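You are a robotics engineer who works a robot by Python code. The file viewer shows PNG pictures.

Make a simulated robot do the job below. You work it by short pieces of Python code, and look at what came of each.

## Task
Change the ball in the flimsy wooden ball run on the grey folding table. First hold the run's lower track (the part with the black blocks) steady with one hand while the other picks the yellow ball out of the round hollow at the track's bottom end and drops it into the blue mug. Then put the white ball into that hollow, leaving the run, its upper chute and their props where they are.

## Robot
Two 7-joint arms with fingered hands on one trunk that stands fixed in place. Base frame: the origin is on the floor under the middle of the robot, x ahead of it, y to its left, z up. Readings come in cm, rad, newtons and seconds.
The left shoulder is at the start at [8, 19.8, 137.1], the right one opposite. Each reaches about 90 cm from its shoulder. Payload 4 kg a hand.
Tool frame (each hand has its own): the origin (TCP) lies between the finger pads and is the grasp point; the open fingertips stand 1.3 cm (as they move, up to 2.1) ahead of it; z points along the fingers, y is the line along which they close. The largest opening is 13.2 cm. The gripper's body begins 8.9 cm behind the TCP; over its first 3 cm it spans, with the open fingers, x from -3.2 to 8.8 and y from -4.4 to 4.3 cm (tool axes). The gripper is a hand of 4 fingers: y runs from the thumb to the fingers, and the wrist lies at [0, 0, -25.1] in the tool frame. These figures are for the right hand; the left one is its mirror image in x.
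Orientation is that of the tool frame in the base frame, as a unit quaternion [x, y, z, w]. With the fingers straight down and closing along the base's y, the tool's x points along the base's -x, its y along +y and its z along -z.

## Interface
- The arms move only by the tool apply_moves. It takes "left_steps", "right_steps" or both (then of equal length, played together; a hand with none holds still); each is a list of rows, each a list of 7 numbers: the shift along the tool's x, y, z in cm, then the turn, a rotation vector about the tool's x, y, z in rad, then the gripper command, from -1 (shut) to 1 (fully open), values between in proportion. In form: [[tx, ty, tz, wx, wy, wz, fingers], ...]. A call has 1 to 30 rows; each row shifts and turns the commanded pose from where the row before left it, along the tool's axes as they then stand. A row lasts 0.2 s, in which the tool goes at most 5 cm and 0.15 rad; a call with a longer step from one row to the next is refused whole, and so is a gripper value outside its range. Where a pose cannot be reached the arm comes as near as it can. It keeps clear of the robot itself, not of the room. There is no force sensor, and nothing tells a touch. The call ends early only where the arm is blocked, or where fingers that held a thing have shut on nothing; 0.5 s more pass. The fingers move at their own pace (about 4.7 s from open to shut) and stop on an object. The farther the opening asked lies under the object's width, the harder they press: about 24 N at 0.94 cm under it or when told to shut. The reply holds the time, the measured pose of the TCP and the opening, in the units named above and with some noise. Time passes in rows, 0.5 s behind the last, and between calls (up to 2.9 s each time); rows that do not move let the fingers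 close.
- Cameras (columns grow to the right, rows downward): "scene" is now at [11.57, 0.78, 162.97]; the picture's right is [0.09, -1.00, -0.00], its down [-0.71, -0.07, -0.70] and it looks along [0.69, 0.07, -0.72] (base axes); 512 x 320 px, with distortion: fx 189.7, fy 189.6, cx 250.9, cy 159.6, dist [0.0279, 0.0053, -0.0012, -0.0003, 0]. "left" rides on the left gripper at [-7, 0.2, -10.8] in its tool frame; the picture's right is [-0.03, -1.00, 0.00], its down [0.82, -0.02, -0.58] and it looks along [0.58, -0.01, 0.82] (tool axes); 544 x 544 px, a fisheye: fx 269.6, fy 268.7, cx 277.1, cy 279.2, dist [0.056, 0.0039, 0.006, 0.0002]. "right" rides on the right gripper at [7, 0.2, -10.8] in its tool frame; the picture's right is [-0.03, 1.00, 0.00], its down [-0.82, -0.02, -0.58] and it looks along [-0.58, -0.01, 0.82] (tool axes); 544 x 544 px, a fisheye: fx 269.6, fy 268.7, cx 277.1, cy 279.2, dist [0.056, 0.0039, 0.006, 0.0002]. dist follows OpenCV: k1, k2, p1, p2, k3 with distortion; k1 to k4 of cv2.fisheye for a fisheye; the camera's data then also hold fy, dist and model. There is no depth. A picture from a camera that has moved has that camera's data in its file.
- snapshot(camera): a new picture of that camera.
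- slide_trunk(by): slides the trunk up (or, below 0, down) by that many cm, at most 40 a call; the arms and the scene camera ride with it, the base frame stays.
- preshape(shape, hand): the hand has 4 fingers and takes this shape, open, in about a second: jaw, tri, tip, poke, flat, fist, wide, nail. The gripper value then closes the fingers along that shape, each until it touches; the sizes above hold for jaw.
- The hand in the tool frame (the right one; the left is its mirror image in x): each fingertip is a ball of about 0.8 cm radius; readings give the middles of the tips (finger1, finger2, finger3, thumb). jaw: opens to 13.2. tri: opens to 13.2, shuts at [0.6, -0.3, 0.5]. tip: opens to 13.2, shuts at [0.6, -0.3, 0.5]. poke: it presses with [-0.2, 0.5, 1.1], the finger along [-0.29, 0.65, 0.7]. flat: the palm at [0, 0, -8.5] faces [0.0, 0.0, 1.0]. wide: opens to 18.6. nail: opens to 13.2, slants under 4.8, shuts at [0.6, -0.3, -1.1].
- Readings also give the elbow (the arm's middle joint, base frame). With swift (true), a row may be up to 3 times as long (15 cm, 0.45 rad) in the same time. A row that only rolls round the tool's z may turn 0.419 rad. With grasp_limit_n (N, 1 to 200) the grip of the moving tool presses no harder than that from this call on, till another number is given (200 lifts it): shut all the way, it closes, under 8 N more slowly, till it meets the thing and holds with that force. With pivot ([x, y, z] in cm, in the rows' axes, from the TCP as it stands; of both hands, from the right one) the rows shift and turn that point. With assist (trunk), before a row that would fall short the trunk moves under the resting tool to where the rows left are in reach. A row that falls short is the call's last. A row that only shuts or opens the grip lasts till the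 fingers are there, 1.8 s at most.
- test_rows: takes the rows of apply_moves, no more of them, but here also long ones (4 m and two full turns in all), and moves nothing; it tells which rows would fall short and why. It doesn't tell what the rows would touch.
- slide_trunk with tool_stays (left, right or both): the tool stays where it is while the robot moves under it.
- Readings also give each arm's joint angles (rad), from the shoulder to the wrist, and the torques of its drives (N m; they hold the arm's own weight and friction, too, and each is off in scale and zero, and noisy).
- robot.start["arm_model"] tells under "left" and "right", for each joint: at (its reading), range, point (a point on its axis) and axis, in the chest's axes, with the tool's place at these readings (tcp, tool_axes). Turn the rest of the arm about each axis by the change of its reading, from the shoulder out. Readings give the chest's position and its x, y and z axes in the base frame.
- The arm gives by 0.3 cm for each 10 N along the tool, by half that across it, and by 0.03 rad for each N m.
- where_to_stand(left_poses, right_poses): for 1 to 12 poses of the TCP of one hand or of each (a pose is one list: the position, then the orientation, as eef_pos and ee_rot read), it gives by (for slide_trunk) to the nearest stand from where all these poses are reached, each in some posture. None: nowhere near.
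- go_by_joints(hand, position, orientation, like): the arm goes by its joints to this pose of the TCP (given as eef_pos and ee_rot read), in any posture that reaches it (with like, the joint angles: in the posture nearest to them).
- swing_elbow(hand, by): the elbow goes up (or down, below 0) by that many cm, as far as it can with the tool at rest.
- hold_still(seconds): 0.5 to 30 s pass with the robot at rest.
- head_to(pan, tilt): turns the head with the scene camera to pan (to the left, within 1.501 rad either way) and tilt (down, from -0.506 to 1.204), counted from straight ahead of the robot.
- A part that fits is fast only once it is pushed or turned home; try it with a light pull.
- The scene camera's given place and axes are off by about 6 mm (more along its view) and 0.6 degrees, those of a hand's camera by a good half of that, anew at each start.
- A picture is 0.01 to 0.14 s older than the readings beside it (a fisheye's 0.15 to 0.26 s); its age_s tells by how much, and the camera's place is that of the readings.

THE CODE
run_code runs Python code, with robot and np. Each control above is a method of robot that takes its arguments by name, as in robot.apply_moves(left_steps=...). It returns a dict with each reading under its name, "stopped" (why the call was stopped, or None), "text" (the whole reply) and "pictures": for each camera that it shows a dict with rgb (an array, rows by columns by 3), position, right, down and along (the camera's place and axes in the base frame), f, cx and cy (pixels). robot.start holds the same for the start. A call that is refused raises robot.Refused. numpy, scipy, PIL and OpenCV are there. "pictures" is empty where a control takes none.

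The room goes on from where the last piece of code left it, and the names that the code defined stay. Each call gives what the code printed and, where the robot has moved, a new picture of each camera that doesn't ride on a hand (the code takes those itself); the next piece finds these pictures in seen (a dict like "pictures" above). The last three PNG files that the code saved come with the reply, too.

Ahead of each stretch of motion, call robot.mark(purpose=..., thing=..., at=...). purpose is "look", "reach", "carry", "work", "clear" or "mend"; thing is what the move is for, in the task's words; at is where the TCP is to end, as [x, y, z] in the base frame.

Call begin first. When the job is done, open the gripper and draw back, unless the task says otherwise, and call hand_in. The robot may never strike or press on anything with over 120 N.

Request:
begin()

```text
The code runs in /workdir/runs/start0.
t: 0.0
left_eef_pos: [36.68, 12.85, 99.3]
left_ee_rot: [0.0, 1.0, 0.0, -0.001]
left_opening: 13.16
left_shape: jaw
left_fingertips: [[-1.83, 7.4, 0.53], [1.78, 7.38, 0.47], [1.78, -7.37, 0.57], [-1.83, -7.32, 0.54]]
left_joint angles: [-0.237, -0.84, 1.475, 1.384, 1.979, 2.716, -2.496]
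left_joint torques: [0.6, 5.09, 11.89, 6.31, 0.03, -0.21, -0.07]
left_elbow: [8.48, 19.86, 114.6]
right_eef_pos: [34.74, -17.27, 102.63]
right_ee_rot: [0.0, 1.0, 0.0, 0.001]
right_opening: 13.21
right_shape: jaw
right_fingertips: [[1.87, 7.41, 0.51], [-1.81, 7.48, 0.52], [-1.8, -7.38, 0.49], [1.8, -7.4, 0.49]]
right_joint angles: [-0.091, -1.047, 1.656, 1.44, 1.89, 2.813, 0.41]
right_joint torques: [0.79, 3.86, 12.18, 6.73, 0.13, -0.04, 0.06]
right_elbow: [5.95, -20.0, 116.9]
trunk travel left (down, up): [-78.1, 5.9]
chest position: [0.13, 0.02, 137.04]
chest axes: [[1.0, 0.0, -0.0008], [0.0, 1.0, 0.0001], [0.0008, -0.0001, 1.0]]
head pan, tilt: [0.093, 0.799]
at 0 s; pictures: scene
```

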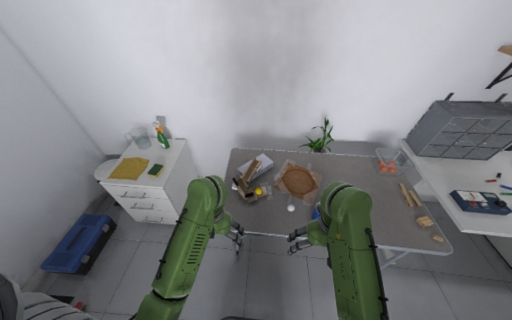

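```python
import numpy as np, cv2, json
from PIL import Image
print(robot.start.keys())
print(robot.start['arm_model'])
def save(rgb,name,scale=1,crop=None):
    a=np.asarray(rgb)
    if crop: a=a[crop[1]:crop[3],crop[0]:crop[2]]
    a=cv2.resize(a,None,fx=scale,fy=scale,interpolation=cv2.INTER_CUBIC)
    Image.fromarray(a).save(name)
s=robot.snapshot(camera='scene')['pictures']['scene']
l=robot.snapshot(camera='left')['pictures']['left']
r=robot.snapshot(camera='right')['pictures']['right']
for p in (s,l,r):
    print({k:v for k,v in p.items() if k!='rgb'})
save(s['rgb'],'s.png',7,(210,130,350,260))
save(l['rgb'],'l.png',2)
save(r['rgb'],'r.png',2)
```

```text
dict_keys(['stopped', 'text', 't', 'left_eef_pos', 'left_ee_rot', 'left_opening', 'left_shape', 'left_fingertips', 'left_joint angles', 'left_joint torques', 'left_elbow', 'right_eef_pos', 'right_ee_rot', 'right_opening', 'right_shape', 'right_fingertips', 'right_joint angles', 'right_joint torques', 'right_elbow', 'trunk travel left (down, up)', 'chest position', 'chest axes', 'head pan, tilt', 'pictures', 'arm_model'])
{'left': {'at': [-0.23771, -0.8402, 1.47411, 1.38422, 1.97938, 2.71503, -2.49512], 'range': [[-1.8675, 1.8675], [-1.15192, 2.16421], [-0.45379, 1.65806], [0.03491, 2.56563], [-2.86234, 2.86234], [-2.86234, 2.86234], [-3.00197, 3.00197]], 'point': [[7.88, 19.76, 10.02], [7.89, 19.76, 0.02], [-4.26, 22.71, -11.2], [8.24, 19.68, -22.59], [18.31, 17.24, -21.6], [36.48, 12.83, -12.61], [36.49, 12.83, -19.61]], 'axis': [[-0.0008, 0.0001, 1.0], [-0.2356, -0.9719, -0.0001], [-0.2356, -0.9719, -0.0001], [-0.2356, -0.9719, -0.0001], [-0.8759, 0.2124, -0.4333], [-0.6917, 0.5216, 0.4995], [-0.0009, 0.0001, 1.0]], 'slides': [False, False, False, False, False, False, False], 'tcp': [36.5, 12.83, -37.75], 'tool_axes':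 [[-1.0, -0.0001, -0.0009], [-0.0001, 1.0, -0.0001], [0.0009, -0.0001, -1.0]]}, 'right': {'at': [-0.09006, -1.0472, 1.65684, 1.4392, 1.89019, 2.81382, 0.40963], 'range': [[-1.8675, 1.8675], [-1.15192, 2.16421], [-0.45379, 1.65806], [0.03491, 2.56563], [-2.86234, 2.86234], [-2.86234, 2.86234], [-3.00197, 3.00197]], 'point': [[7.88, -19.74, 10.03], [7.89, -19.74, 0.02], [-6.59, -21.05, -8.39], [5.94, -19.92, -20.08], [16.22, -18.99, -18.78], [34.56, -17.34, -9.22], [34.57, -17.34, -16.22]], 'axis': [[0.0008, -0.0001, -1.0], [0.0899, -0.996, 0.0001], [0.0899, -0.996, 0.0001], [0.0899, -0.996, 0.0001], [0.884, 0.0798, 0.4607], [0.7949, 0.3447, -0.4993], [0.0011, 0.0, -1.0]], 'slides': [False, False, False, False, False, False, False], 'tcp': [34.59, -17.34, -34.36], 'tool_axes': [[-1.0, 0.0002, -0.0011], [0.0002, 1.0, 0.0], [0.0011, 0.0, -1.0]]}}
{'position': array([ 11.57,   0.78, 162.97]), 'right': array([ 9.320e-02, -9.956e-01, -1.000e-04]), 'down': array([-0.7141, -0.0668, -0.6969]), 'along': array([ 0.6939,  0.0651, -0.7172]), 'f': 189.7, 'cx': 250.9, 'cy': 159.6, 'fy': 189.6, 'dist': array([ 0.0279,  0.0053, -0.0012, -0.0003,  0.    ]), 'model': 'radial', 'age_s': 0.054}
{'position': array([ 43.74,  12.96, 110.08]), 'right': array([ 0.0251, -0.9997, -0.    ]), 'down': array([-0.8161, -0.0205,  0.5775]), 'along': array([-0.5773, -0.0145, -0.8164]), 'f': 269.6, 'cx': 277.1, 'cy': 279.2, 'fy': 268.7, 'dist': array([0.056 , 0.0039, 0.006 , 0.0002]), 'model': 'fisheye', 'age_s': 0.22}
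{'position': array([ 27.71, -17.25, 113.65]), 'right': array([ 0.0253,  0.9997, -0.0012]), 'down': array([ 0.8164, -0.0199,  0.5772]), 'along': array([ 0.577 , -0.0156, -0.8166]), 'f': 269.6, 'cx': 277.1, 'cy': 279.2, 'fy': 268.7, 'dist': array([0.056 , 0.0039, 0.006 , 0.0002]), 'model': 'fisheye', 'age_s': 0.235}
at 0 s; pictures: s.png, l.png, r.png
```

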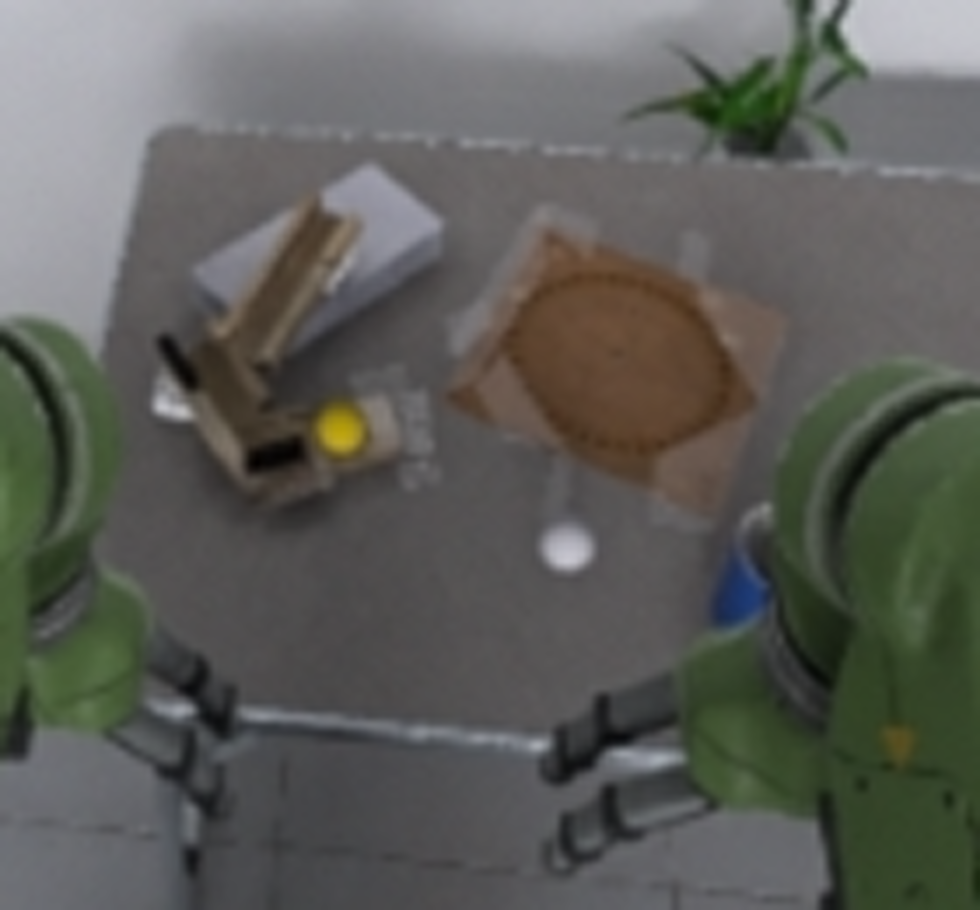

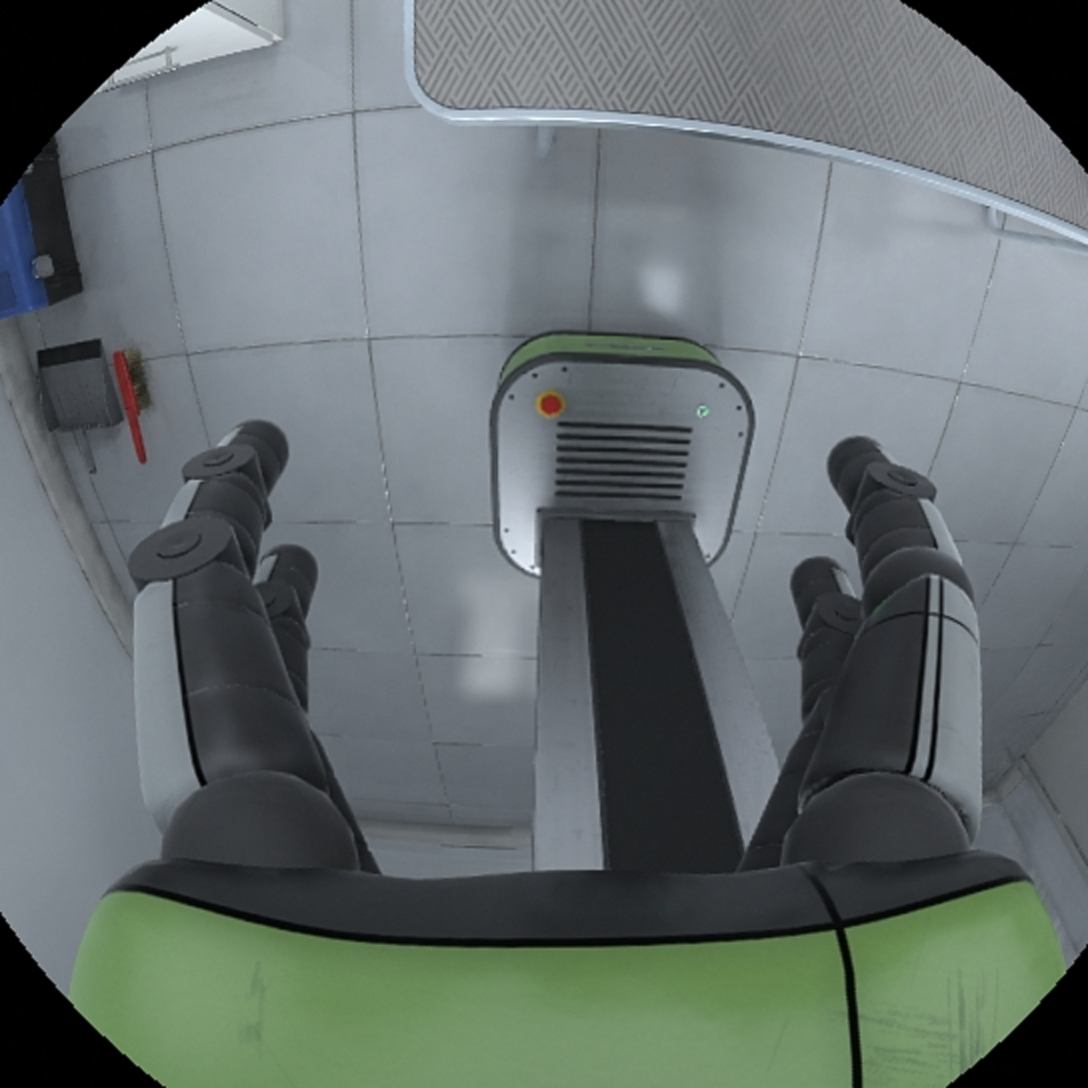

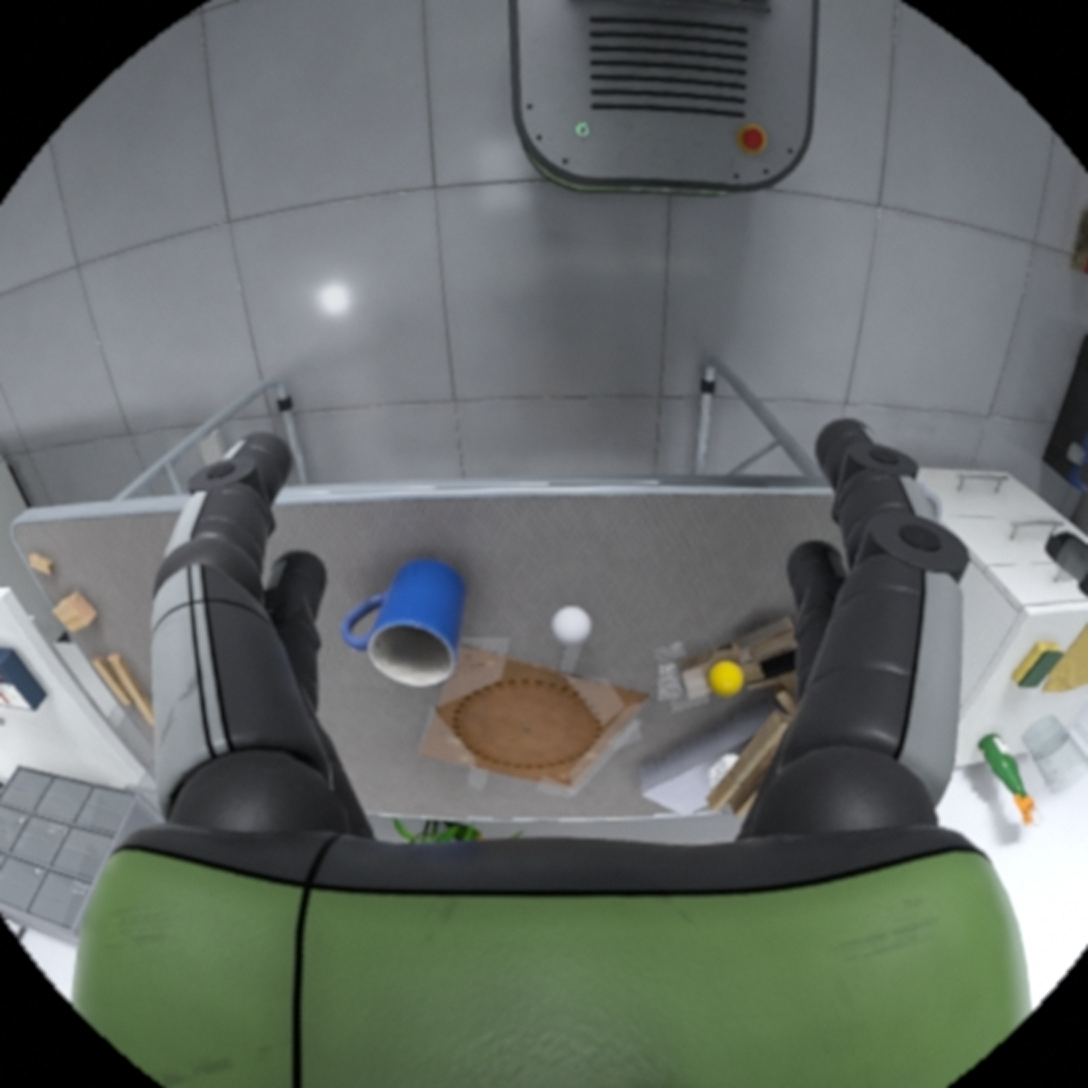

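```python
from scipy.spatial.transform import Rotation as Rot
def Kof(p): return np.array([[p['f'],0,p['cx']],[0,p.get('fy',p['f']),p['cy']],[0,0,1.]])
def Rof(p):
    R=np.array([p['right'],p['down'],p['along']]).T
    U,_,Vt=np.linalg.svd(R); return U@Vt
def ray(p,u,v):
    pt=np.array([[[u,v]]],float)
    if p['model']=='fisheye':
        x=(u-p['cx'])/p['f']; y=(v-p['cy'])/p['fy']; td=np.hypot(x,y); k=p['dist']; t=td
        for _ in range(30):
            f=t*(1+k[0]*t**2+k[1]*t**4+k[2]*t**6+k[3]*t**8)-td
            t-=f/(1+3*k[0]*t**2+5*k[1]*t**4+7*k[2]*t**6+9*k[3]*t**8)
        d=np.array([np.sin(t)*x/max(td,1e-9),np.sin(t)*y/max(td,1e-9),np.cos(t)])
    else:
        n=cv2.undistortPoints(pt,Kof(p),np.array(p['dist']))[0,0]
        d=np.array([n[0],n[1],1.])
    d=Rof(p)@d
    return np.array(p['position'],float),d/np.linalg.norm(d)
def proj(p,X):
    X=np.atleast_2d(np.array(X,float))
    c=(X-p['position'])@Rof(p)
    if p['model']=='fisheye':
        rr=np.hypot(c[:,0],c[:,1]); t=np.arctan2(rr,c[:,2]); k=p['dist']
        td=t*(1+k[0]*t**2+k[1]*t**4+k[2]*t**6+k[3]*t**8)
        rr=np.maximum(rr,1e-9)
        return np.stack([p['cx']+p['f']*td*c[:,0]/rr,p['cy']+p['fy']*td*c[:,1]/rr],1)
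    x=c[:,0]/c[:,2]; y=c[:,1]/c[:,2]; k=p['dist']; r2=x*x+y*y
    g=1+k[0]*r2+k[1]*r2**2+k[4]*r2**3
    xd=x*g+2*k[2]*x*y+k[3]*(r2+2*x*x); yd=y*g+k[2]*(r2+2*y*y)+2*k[3]*x*y
    return np.stack([p['cx']+p['f']*xd,p['cy']+p['fy']*yd],1)
def tri(*obs):
    A=np.zeros((3,3)); b=np.zeros(3); rs=[]
    for p,u,v in obs:
        o,d=ray(p,u,v); M=np.eye(3)-np.outer(d,d); A+=M; b+=M@o; rs.append((o,d))
    X=np.linalg.solve(A,b)
    return X,[round(float(np.linalg.norm(np.cross(X-o,d))),2) for o,d in rs]
def onz(p,u,v,z):
    o,d=ray(p,u,v); return o+d*(z-o[2])/d[2]
def snap(cam,n=6):
    ps=[robot.snapshot(camera=cam)['pictures'][cam] for _ in range(n)]
    p=dict(ps[-1]); p['rgb']=np.mean([q['rgb'].astype(float) for q in ps],0).round().astype(np.uint8)
    for k in('position','right','down','along'): p[k]=np.mean([q[k] for q in ps],0)
    return p
np.set_printoptions(precision=2,suppress=True)
s0=snap('scene',12); r0=snap('right',12); l0=snap('left',4)
def S(u,v): return (s0,210+(u+.5)/7-.5,130+(v+.5)/7-.5)
def R2(p,u,v): return (p,(u+.5)/2-.5,(v+.5)/2-.5)
print('white',tri(S(567,547),R2(r0,571,624)))
print('yellow',tri(S(341,430),R2(r0,726,678)))
print('centre',tri(S(617,351),R2(r0,527,729)))
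print('corner',tri(S(447,397),R2(r0,649,694)))
print('box',tri(S(443,221),R2(r0,643,793)))
save(s0['rgb'],'s.png',14,(225,145,295,210))
save(r0['rgb'],'r.png',8,(300,290,420,420))
save(s0['rgb'],'s2.png',3)
```

```text
white (array([ 67.63, -16.25,  69.3 ]), [0.35, 0.35])
yellow (array([75.84,  2.31, 70.92]), [0.24, 0.24])
centre (array([ 89.19, -22.3 ,  67.49]), [0.48, 0.48])
corner (array([81.9 , -6.45, 68.03]), [0.07, 0.07])
box (array([99.26, -5.84, 72.51]), [0.31, 0.31])
at 0 s; pictures: s.png, r.png, s2.png
```

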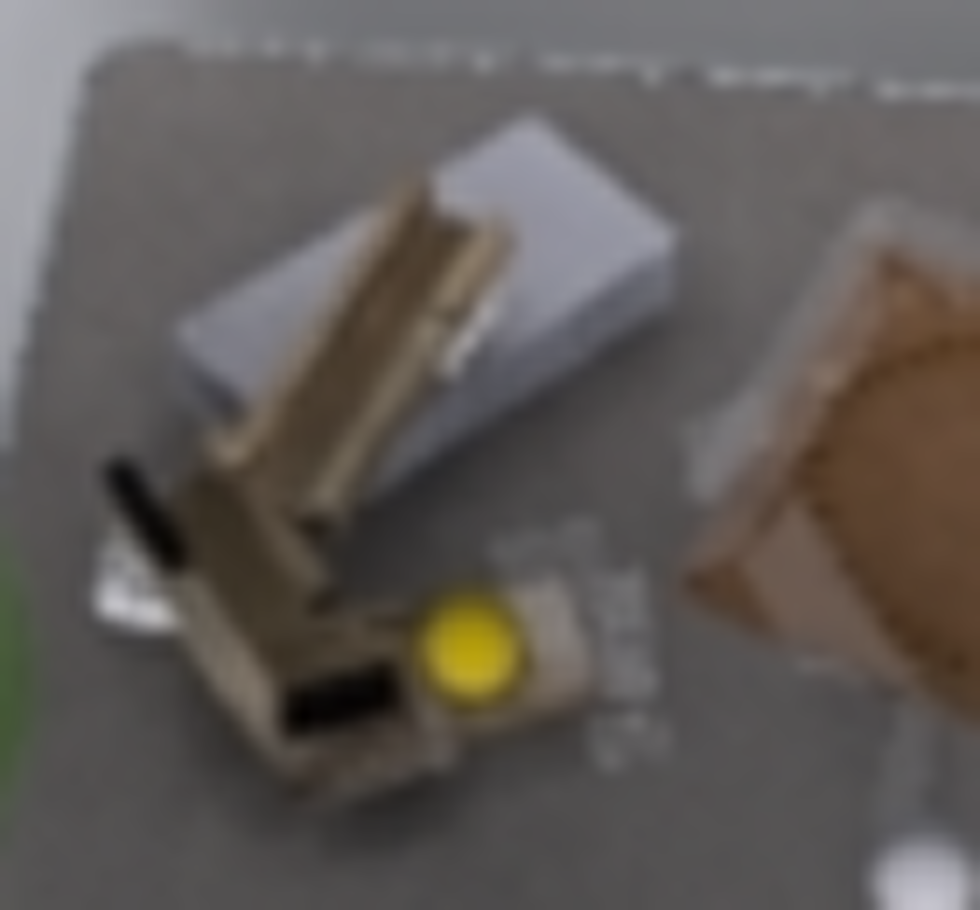

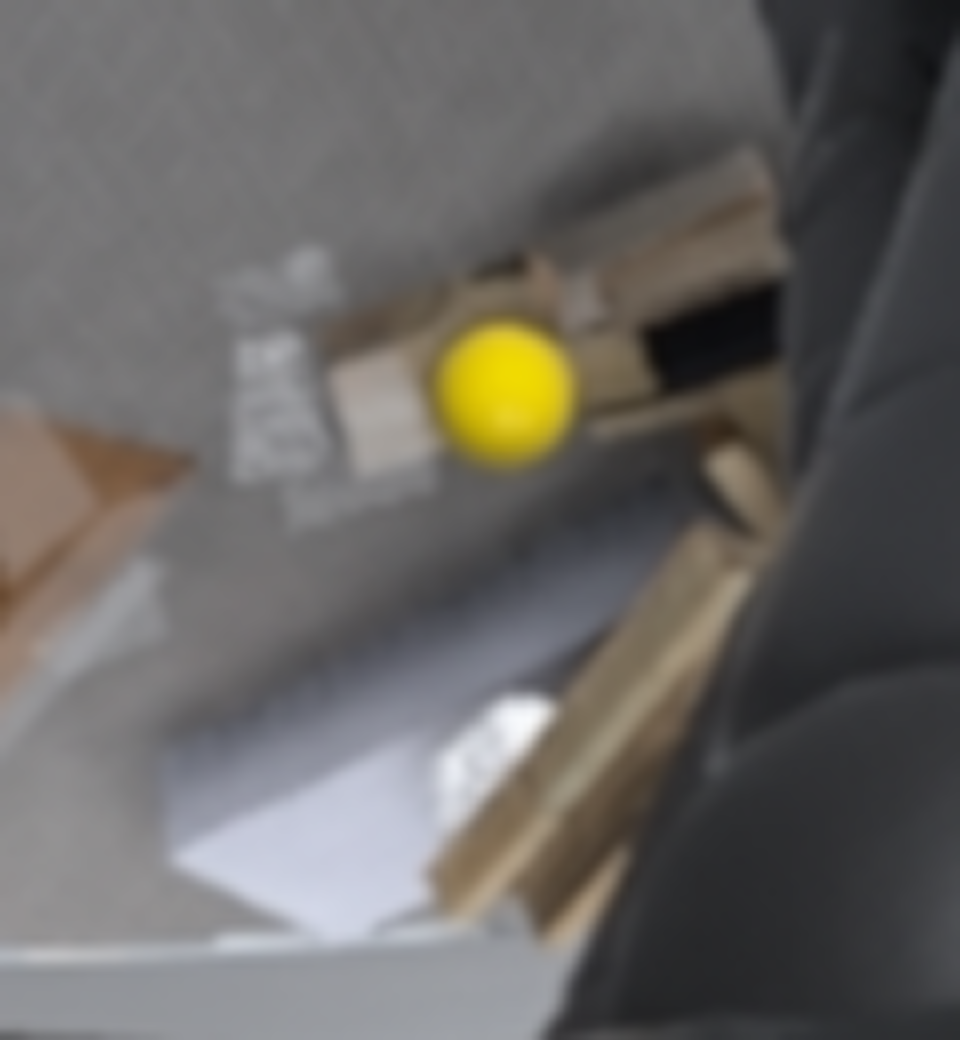

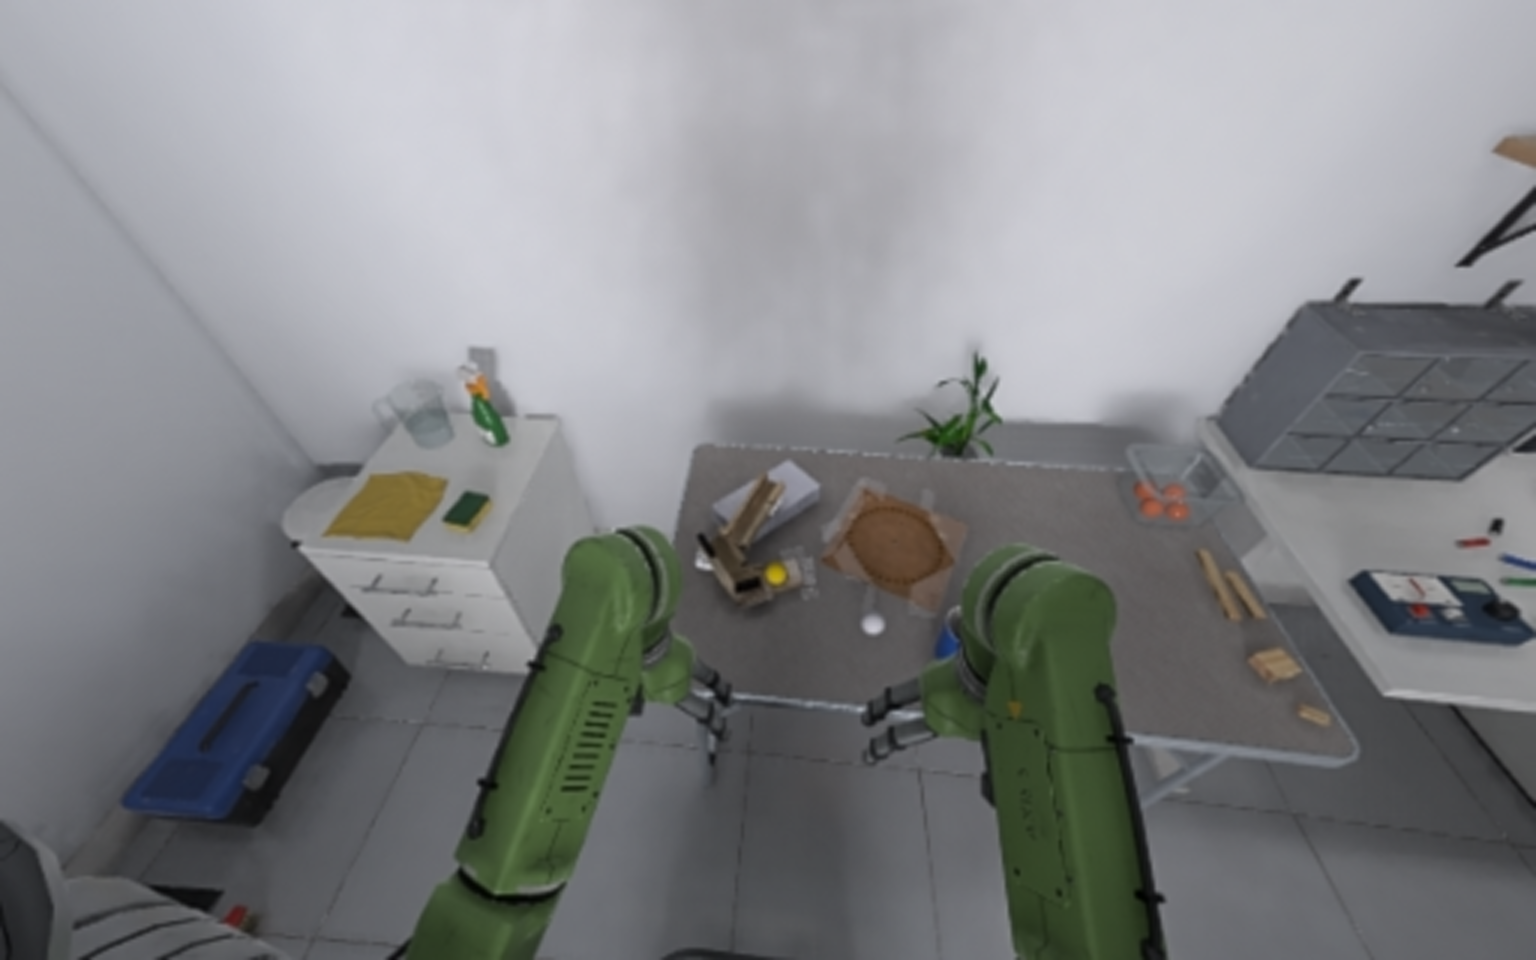

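```python
def C(p,org,sc,u,v): return (p,org[0]+(u+.5)/sc-.5,org[1]+(v+.5)/sc-.5)
SS=lambda u,v:C(s0,(225,145),14,u,v); RR=lambda u,v:C(r0,(300,290),8,u,v)
print('black2 top right',tri(SS(398,672),RR(665,390)))
print('end far',tri(SS(565,580),RR(355,478)))
print('end near',tri(SS(592,670),RR(330,372)))
print('chute top R',tri(SS(500,230),RR(462,915)))
print('chute low R',tri(SS(320,505),RR(745,575)))
print('corner base',tri(SS(315,810),RR(755,150)))
for z in (76,80,84): print('black1',z,onz(*SS(118,465),z),onz(*SS(180,555),z))
for z in (77,78,79): print('mug rim',onz(*R2(r0,368,650),z),onz(*R2(r0,456,662),z),onz(*R2(r0,412,623),z),onz(*R2(r0,415,686),z))
print('mug base near',onz(*R2(r0,430,561),67.5))
print('edge',onz(*R2(r0,300,500),67.5),onz(*R2(r0,800,492),67.5))
AM=robot.start['arm_model']
def fk(hand,q,chest):
    m=AM[hand]; R=np.eye(3); t=np.zeros(3); pts=[]
    for i in range(7):
        a=np.array(m['axis'][i]); a=a/np.linalg.norm(a); p=np.array(m['point'][i])
        pts.append(R@p+t+chest)
        Ri=Rot.from_rotvec(a*(q[i]-m['at'][i])).as_matrix()
        t=R@(p-Ri@p)+t; R=R@Ri
    return R@np.array(m['tcp'])+t+chest, R@np.array(m['tool_axes']).T, np.array(pts)
from scipy.optimize import least_squares
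def ik(hand,P,Rm,chest,q0,w=0.02):
    m=AM[hand]; lo=np.array(m['range'])[:,0]+.02; hi=np.array(m['range'])[:,1]-.02
    q0=np.clip(q0,lo+1e-3,hi-1e-3)
    def f(q):
        p,R,_=fk(hand,q,chest)
        return np.r_[p-P,30*Rot.from_matrix(R@Rm.T).as_rotvec(),w*(q-q0)]
    o=least_squares(f,q0,bounds=(lo,hi)); return o.x,np.linalg.norm(o.fun[:6])
R0=np.diag([-1.,1,-1])
def ori(tilt,az,roll=0):
    # roll: yaw of the straight-down hand about base z; then lean by tilt toward the azimuth az
    ax=np.array([np.sin(np.radians(az)),-np.cos(np.radians(az)),0])
    return Rot.from_rotvec(ax*np.radians(tilt)).as_matrix()@Rot.from_euler('z',roll,degrees=True).as_matrix()@R0
qR=np.array(robot.start['right_joint angles']); qL=np.array(robot.start['left_joint angles'])
for cz in (117,107,100):
  for tilt in (20,25,30,35,45):
    q,e=ik('right',np.array([75.8,2.3,71.3]),ori(tilt,18,18),np.array([.13,0,cz]),qR)
    q2,e2=ik('left',np.array([77,13,75]),ori(tilt,-5,30),np.array([.13,0,cz]),qL)
    print(cz,tilt,q,round(e,2),q2,round(e2,2))
```

```text
black2 top right (array([71.66,  5.18, 74.93]), [0.14, 0.14])
end far (array([80.56, -1.46, 69.96]), [0.32, 0.32])
end near (array([76.6 , -2.73, 69.02]), [0.21, 0.21])
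chute top R (array([91.73,  2.27, 79.81]), [0.38, 0.38])
chute low R (array([78.33,  8.95, 76.66]), [0.16, 0.16])
corner base (array([67.79,  8.38, 69.89]), [0.28, 0.28])
black1 76 [79.99 17.73 76.  ] [75.62 14.49 76.  ]
black1 80 [76.84 16.95 80.  ] [72.67 13.86 80.  ]
black1 84 [73.7  16.17 84.  ] [69.73 13.23 84.  ]
mug rim [ 64.26 -36.76  77.  ] [ 65.85 -27.99  77.  ] [ 60.63 -31.45  77.  ] [ 69.53 -32.92  77.  ]
mug rim [ 63.27 -36.23  78.  ] [ 64.81 -27.7   78.  ] [ 59.73 -31.06  78.  ] [ 68.39 -32.5   78.  ]
mug rim [ 62.27 -35.7   79.  ] [ 63.77 -27.4   79.  ] [ 58.83 -30.67  79.  ] [ 67.25 -32.07  79.  ]
mug base near [ 60.27 -31.44  67.5 ]
edge [ 52.18 -44.33  67.5 ] [52.54  7.11 67.5 ]
117 20 [-0.31  1.22 -0.21  0.33  2.83  1.13  1.26] 1.49 [-0.1   0.95  0.13  0.47  2.73  1.43 -1.36] 0.0
117 25 [-0.32  1.16 -0.21  0.42  2.84  1.1   1.28] 0.2 [-0.1   0.76  0.29  0.56  2.74  1.4  -1.35] 0.0
117 30 [-0.31  0.86  0.12  0.48  2.84  1.11  1.27] 0.0 [-0.1   0.62  0.4   0.64  2.76  1.34 -1.32] 0.0
117 35 [-0.31  0.78  0.01  0.76  2.84  1.11  1.27] 0.0 [-0.1   0.51  0.46  0.7   2.79  1.25 -1.29] 0.0
117 45 [-0.33  0.74 -0.21  1.08  2.84  0.96  1.36] 0.73 [-0.1   0.37  0.45  0.88  2.84  1.07 -1.23] 0.0
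107 20 [-0.31  1.11  0.09  0.42  2.7   1.52  1.13] 0.0 [-0.1   0.9   0.35  0.57  2.59  1.77 -1.5 ] 0.0
107 25 [-0.31  0.89  0.3   0.52  2.7   1.51  1.13] 0.0 [-0.1   0.75  0.47  0.65  2.61  1.72 -1.47] 0.0
107 30 [-0.31  0.73  0.43  0.6   2.72  1.46  1.15] 0.0 [-0.1   0.62  0.56  0.72  2.64  1.65 -1.44] 0.0
107 35 [-0.31  0.61  0.51  0.66  2.75  1.38  1.18] 0.0 [-0.1   0.51  0.62  0.79  2.67  1.56 -1.41] 0.0
107 45 [-0.31  0.41  0.62  0.76  2.82  1.18  1.25] 0.0 [-0.1   0.33  0.7   0.9   2.75  1.35 -1.32] 0.0
100 20 [-0.31  1.1   0.22  0.47  2.61  1.74  1.04] 0.0 [-0.1   0.97  0.4   0.58  2.5   1.95 -1.59] 0.0
100 25 [-0.31  0.91  0.4   0.56  2.62  1.71  1.05] 0.0 [-0.1   0.82  0.52  0.66  2.52  1.91 -1.56] 0.0
100 30 [-0.31  0.76  0.51  0.63  2.64  1.65  1.07] 0.0 [-0.1   0.69  0.61  0.74  2.56  1.84 -1.53] 0.0
100 35 [-0.31  0.64  0.6   0.69  2.68  1.58  1.11] 0.0 [-0.1   0.58  0.68  0.8   2.59  1.75 -1.49] 0.0
100 45 [-0.31  0.43  0.71  0.8   2.75  1.38  1.18] 0.0 [-0.1   0.38  0.77  0.92  2.68  1.54 -1.4 ] 0.0
at 0 s; pictures: none, as the robot has not moved
```

```python
from scipy.spatial.transform import Slerp
from scipy.interpolate import CubicSpline
cmd={h:[np.array(robot.start[h+'_eef_pos'],float),Rot.from_quat(robot.start[h+'_ee_rot']).as_matrix(),1.0] for h in('left','right')}
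def G(op): return float(np.clip(op/6.6-1,-1,1))
def ease(n):
    t=np.arange(1,n+1)/n; return 0.5-0.5*np.cos(np.pi*t)
def path(hand,P,Rm,n,ctrl=(),rot_span=(0,1),start=None):
    P0,Ra=(start or cmd[hand])[:2]
    pts=np.array([P0,*ctrl,P],float); sl=Slerp([0,1],Rot.from_matrix([Ra,Rm])); out=[]
    for s_ in ease(n):
        b=pts.copy()
        while len(b)>1: b=b[:-1]*(1-s_)+b[1:]*s_
        out.append((b[0],sl(float(np.clip((s_-rot_span[0])/(rot_span[1]-rot_span[0]),0,1))).as_matrix()))
    return out
def rows(hand,poses,g=None):
    P,Rm,g0=cmd[hand]; out=[]
    gs=np.broadcast_to(g0 if g is None else g,len(poses))
    for (P2,R2_),gg in zip(poses,gs):
        out.append([float(x) for x in (*(Rm.T@(P2-P)),*Rot.from_matrix(Rm.T@R2_).as_rotvec(),gg)]); P,Rm=P2,R2_
    return out
def report(o):
    global last
    last=o
    print('t',o['t'],'stopped',o['stopped'],'chest',o['chest position'])
    for h in('left','right'):
        Rm=Rot.from_quat(o[h+'_ee_rot']).as_matrix()
        print(h,o[h+'_eef_pos'],'err',np.array(o[h+'_eef_pos'])-cmd[h][0],'rot err deg',np.degrees(Rot.from_matrix(Rm@cmd[h][1].T).as_rotvec()),'open',o[h+'_opening'],'q',o[h+'_joint angles'])
        print('   tips',o[h+'_fingertips'],'tau',o[h+'_joint torques'])
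def play(left=None,right=None,gl=None,gr=None,test=False,**kw):
    a={}
    if left: a['left_steps']=rows('left',left,gl)
    if right: a['right_steps']=rows('right',right,gr)
    if test:
        for k,v in a.items(): v=np.array(v); print(k,len(v),np.linalg.norm(v[:,:3],axis=1).max(),np.linalg.norm(v[:,3:6],axis=1).max())
        print(robot.test_rows(**a)['text']); return
    o=robot.apply_moves(**a,**kw)
    for h,ps in(('left',left),('right',right)):
        if ps: cmd[h]=[ps[-1][0].copy(),ps[-1][1].copy(),a[h+'_steps'][-1][6]]
    report(o)
    if o['stopped']: print(o['text'])
    return o
pl=path('left',[65,15,90],ori(25,-5,40),17)
pr=path('right',[66,-7,89],ori(23,18,118),26)
pl=path('left',[65,15,90],ori(25,-5,40),26)
for h,ps,q in(('left',pl,qL),('right',pr,qR)):
    for i,(P,Rm) in enumerate(ps):
        q,e=ik(h,P,Rm,np.array([.13,0,137]),q)
        if i%5==0: print(h,i,q,round(e,2))
    for cz in(127,117,107):
        q,e=ik(h,P,Rm,np.array([.13,0,cz]),q); print(cz,q,round(e,2))
play(pl,pr,test=True)
```

```text
left 0 [-0.23 -0.83  1.48  1.38  1.98  2.72 -2.5 ] 0.0
left 5 [-0.19 -0.66  1.32  1.39  2.06  2.63 -2.38] 0.0
left 10 [-0.14 -0.37  1.02  1.39  2.27  2.38 -2.06] 0.0
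left 15 [-0.1  -0.11  0.76  1.31  2.49  2.03 -1.68] 0.0
left 20 [-0.08  0.08  0.58  1.18  2.62  1.74 -1.38] 0.0
left 25 [-0.08  0.16  0.51  1.12  2.66  1.62 -1.27] 0.0
127 [-0.08  0.15  0.72  1.16  2.51  1.95 -1.43] 0.0
117 [-0.08  0.2   0.94  1.08  2.34  2.25 -1.6 ] 0.0
107 [-0.08  0.34  1.17  0.86  2.16  2.49 -1.77] 0.0
right 0 [-0.09 -1.03  1.64  1.45  1.87  2.83  0.39] 0.0
right 5 [-0.16 -0.83  1.52  1.37  1.96  2.69  0.31] 0.0
right 10 [-0.22 -0.52  1.28  1.23  2.18  2.34  0.12] 0.0
right 15 [-0.23 -0.21  1.05  1.03  2.45  1.92 -0.21] 0.0
right 20 [-0.21  0.06  0.83  0.82  2.67  1.6  -0.57] 0.0
right 25 [-0.2   0.2   0.73  0.72  2.76  1.48 -0.73] 0.0
127 [-0.2   0.16  0.96  0.76  2.63  1.78 -0.84] 0.0
117 [-0.2   0.23  1.14  0.69  2.5   2.05 -0.97] 0.0
107 [-0.2   0.4   1.27  0.53  2.37  2.27 -1.09] 0.0
left_steps 26 1.801141200300693 0.04938957566538339
right_steps 26 2.146464696682199 0.12554975181763084
every row is in reach
left fingertips at the last pose, as now bent (base frame): [[62.1, 21.8, 87.9], [59.6, 19.4, 86.9], [68.1, 8.2, 91.3], [70.7, 10.5, 92.4]]
right fingertips at the last pose, as now bent (base frame): [[60.9, -11.9, 85.9], [59.3, -8.7, 85.6], [71.3, -2.1, 91.3], [72.9, -5.3, 91.5]]
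at 0 s; pictures: scene
```

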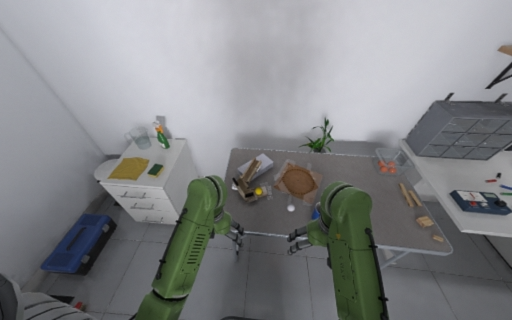

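```python
robot.mark(purpose='reach',thing="the run's lower track (left hand) and the yellow ball (right hand)",at=[65,15,90])
pl=path('left',[65,15,90],ori(25,-5,40),23); pr=path('right',[66,-7,89],ori(23,18,118),23)
o=play(pl,pr)
l1=snap('left',8); r1=snap('right',8); s1=snap('scene',8)
save(l1['rgb'],'l.png',2); save(r1['rgb'],'r.png',2)
```

```text
t 5.6 stopped None chest [0.36, 0.01, 136.72]
left [64.85, 15.04, 90.05] err [-0.15  0.04  0.05] rot err deg [ 0.   -0.1  -0.12] open 13.16 q [-0.084, 0.099, 0.625, 1.065, 2.663, 1.611, -1.269]
   tips [[-1.83, 7.4, 0.53], [1.78, 7.38, 0.47], [1.78, -7.37, 0.57], [-1.83, -7.32, 0.54]] tau [0.64, 14.16, 13.38, 7.29, 0.0, -0.55, -0.08]
right [65.79, -7.0, 88.94] err [-0.21  0.   -0.06] rot err deg [ 0.19  0.15 -0.14] open 13.21 q [-0.199, 0.175, 0.744, 0.75, 2.751, 1.508, -0.731]
   tips [[1.87, 7.41, 0.51], [-1.81, 7.48, 0.52], [-1.8, -7.38, 0.49], [1.8, -7.4, 0.49]] tau [0.44, 16.79, 14.05, 7.52, 0.16, -0.32, 0.01]
at 6 s; pictures: scene, l.png, r.png
```

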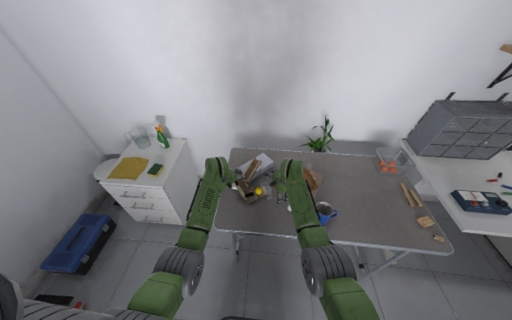

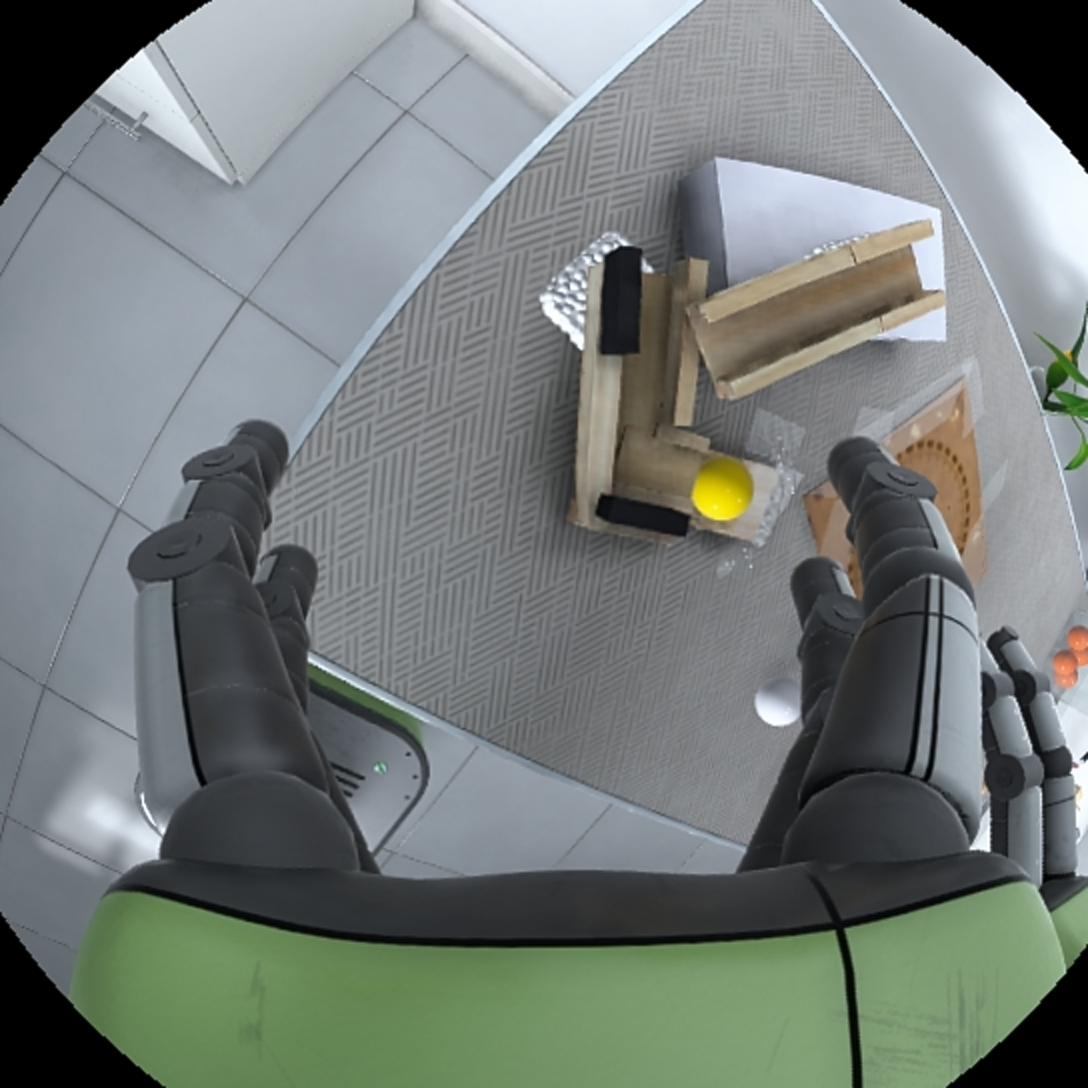

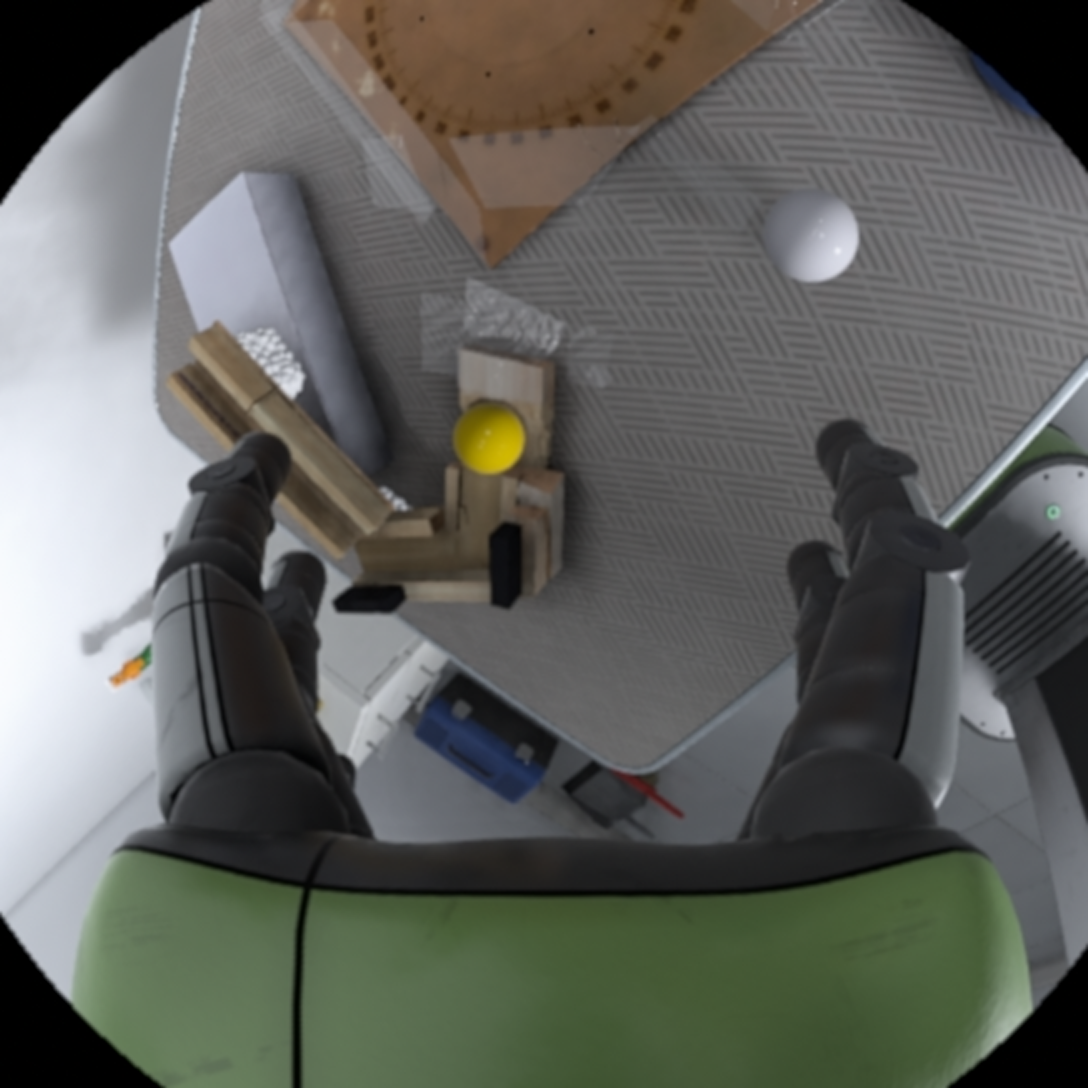

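```python
save(l1['rgb'],'l.png',6,(255,105,425,295)); save(r1['rgb'],'r.png',7,(155,160,305,315)); save(s1['rgb'],'s.png',7,(210,130,350,260))
```

```text
at 6 s; pictures: l.png, r.png, s.png
```

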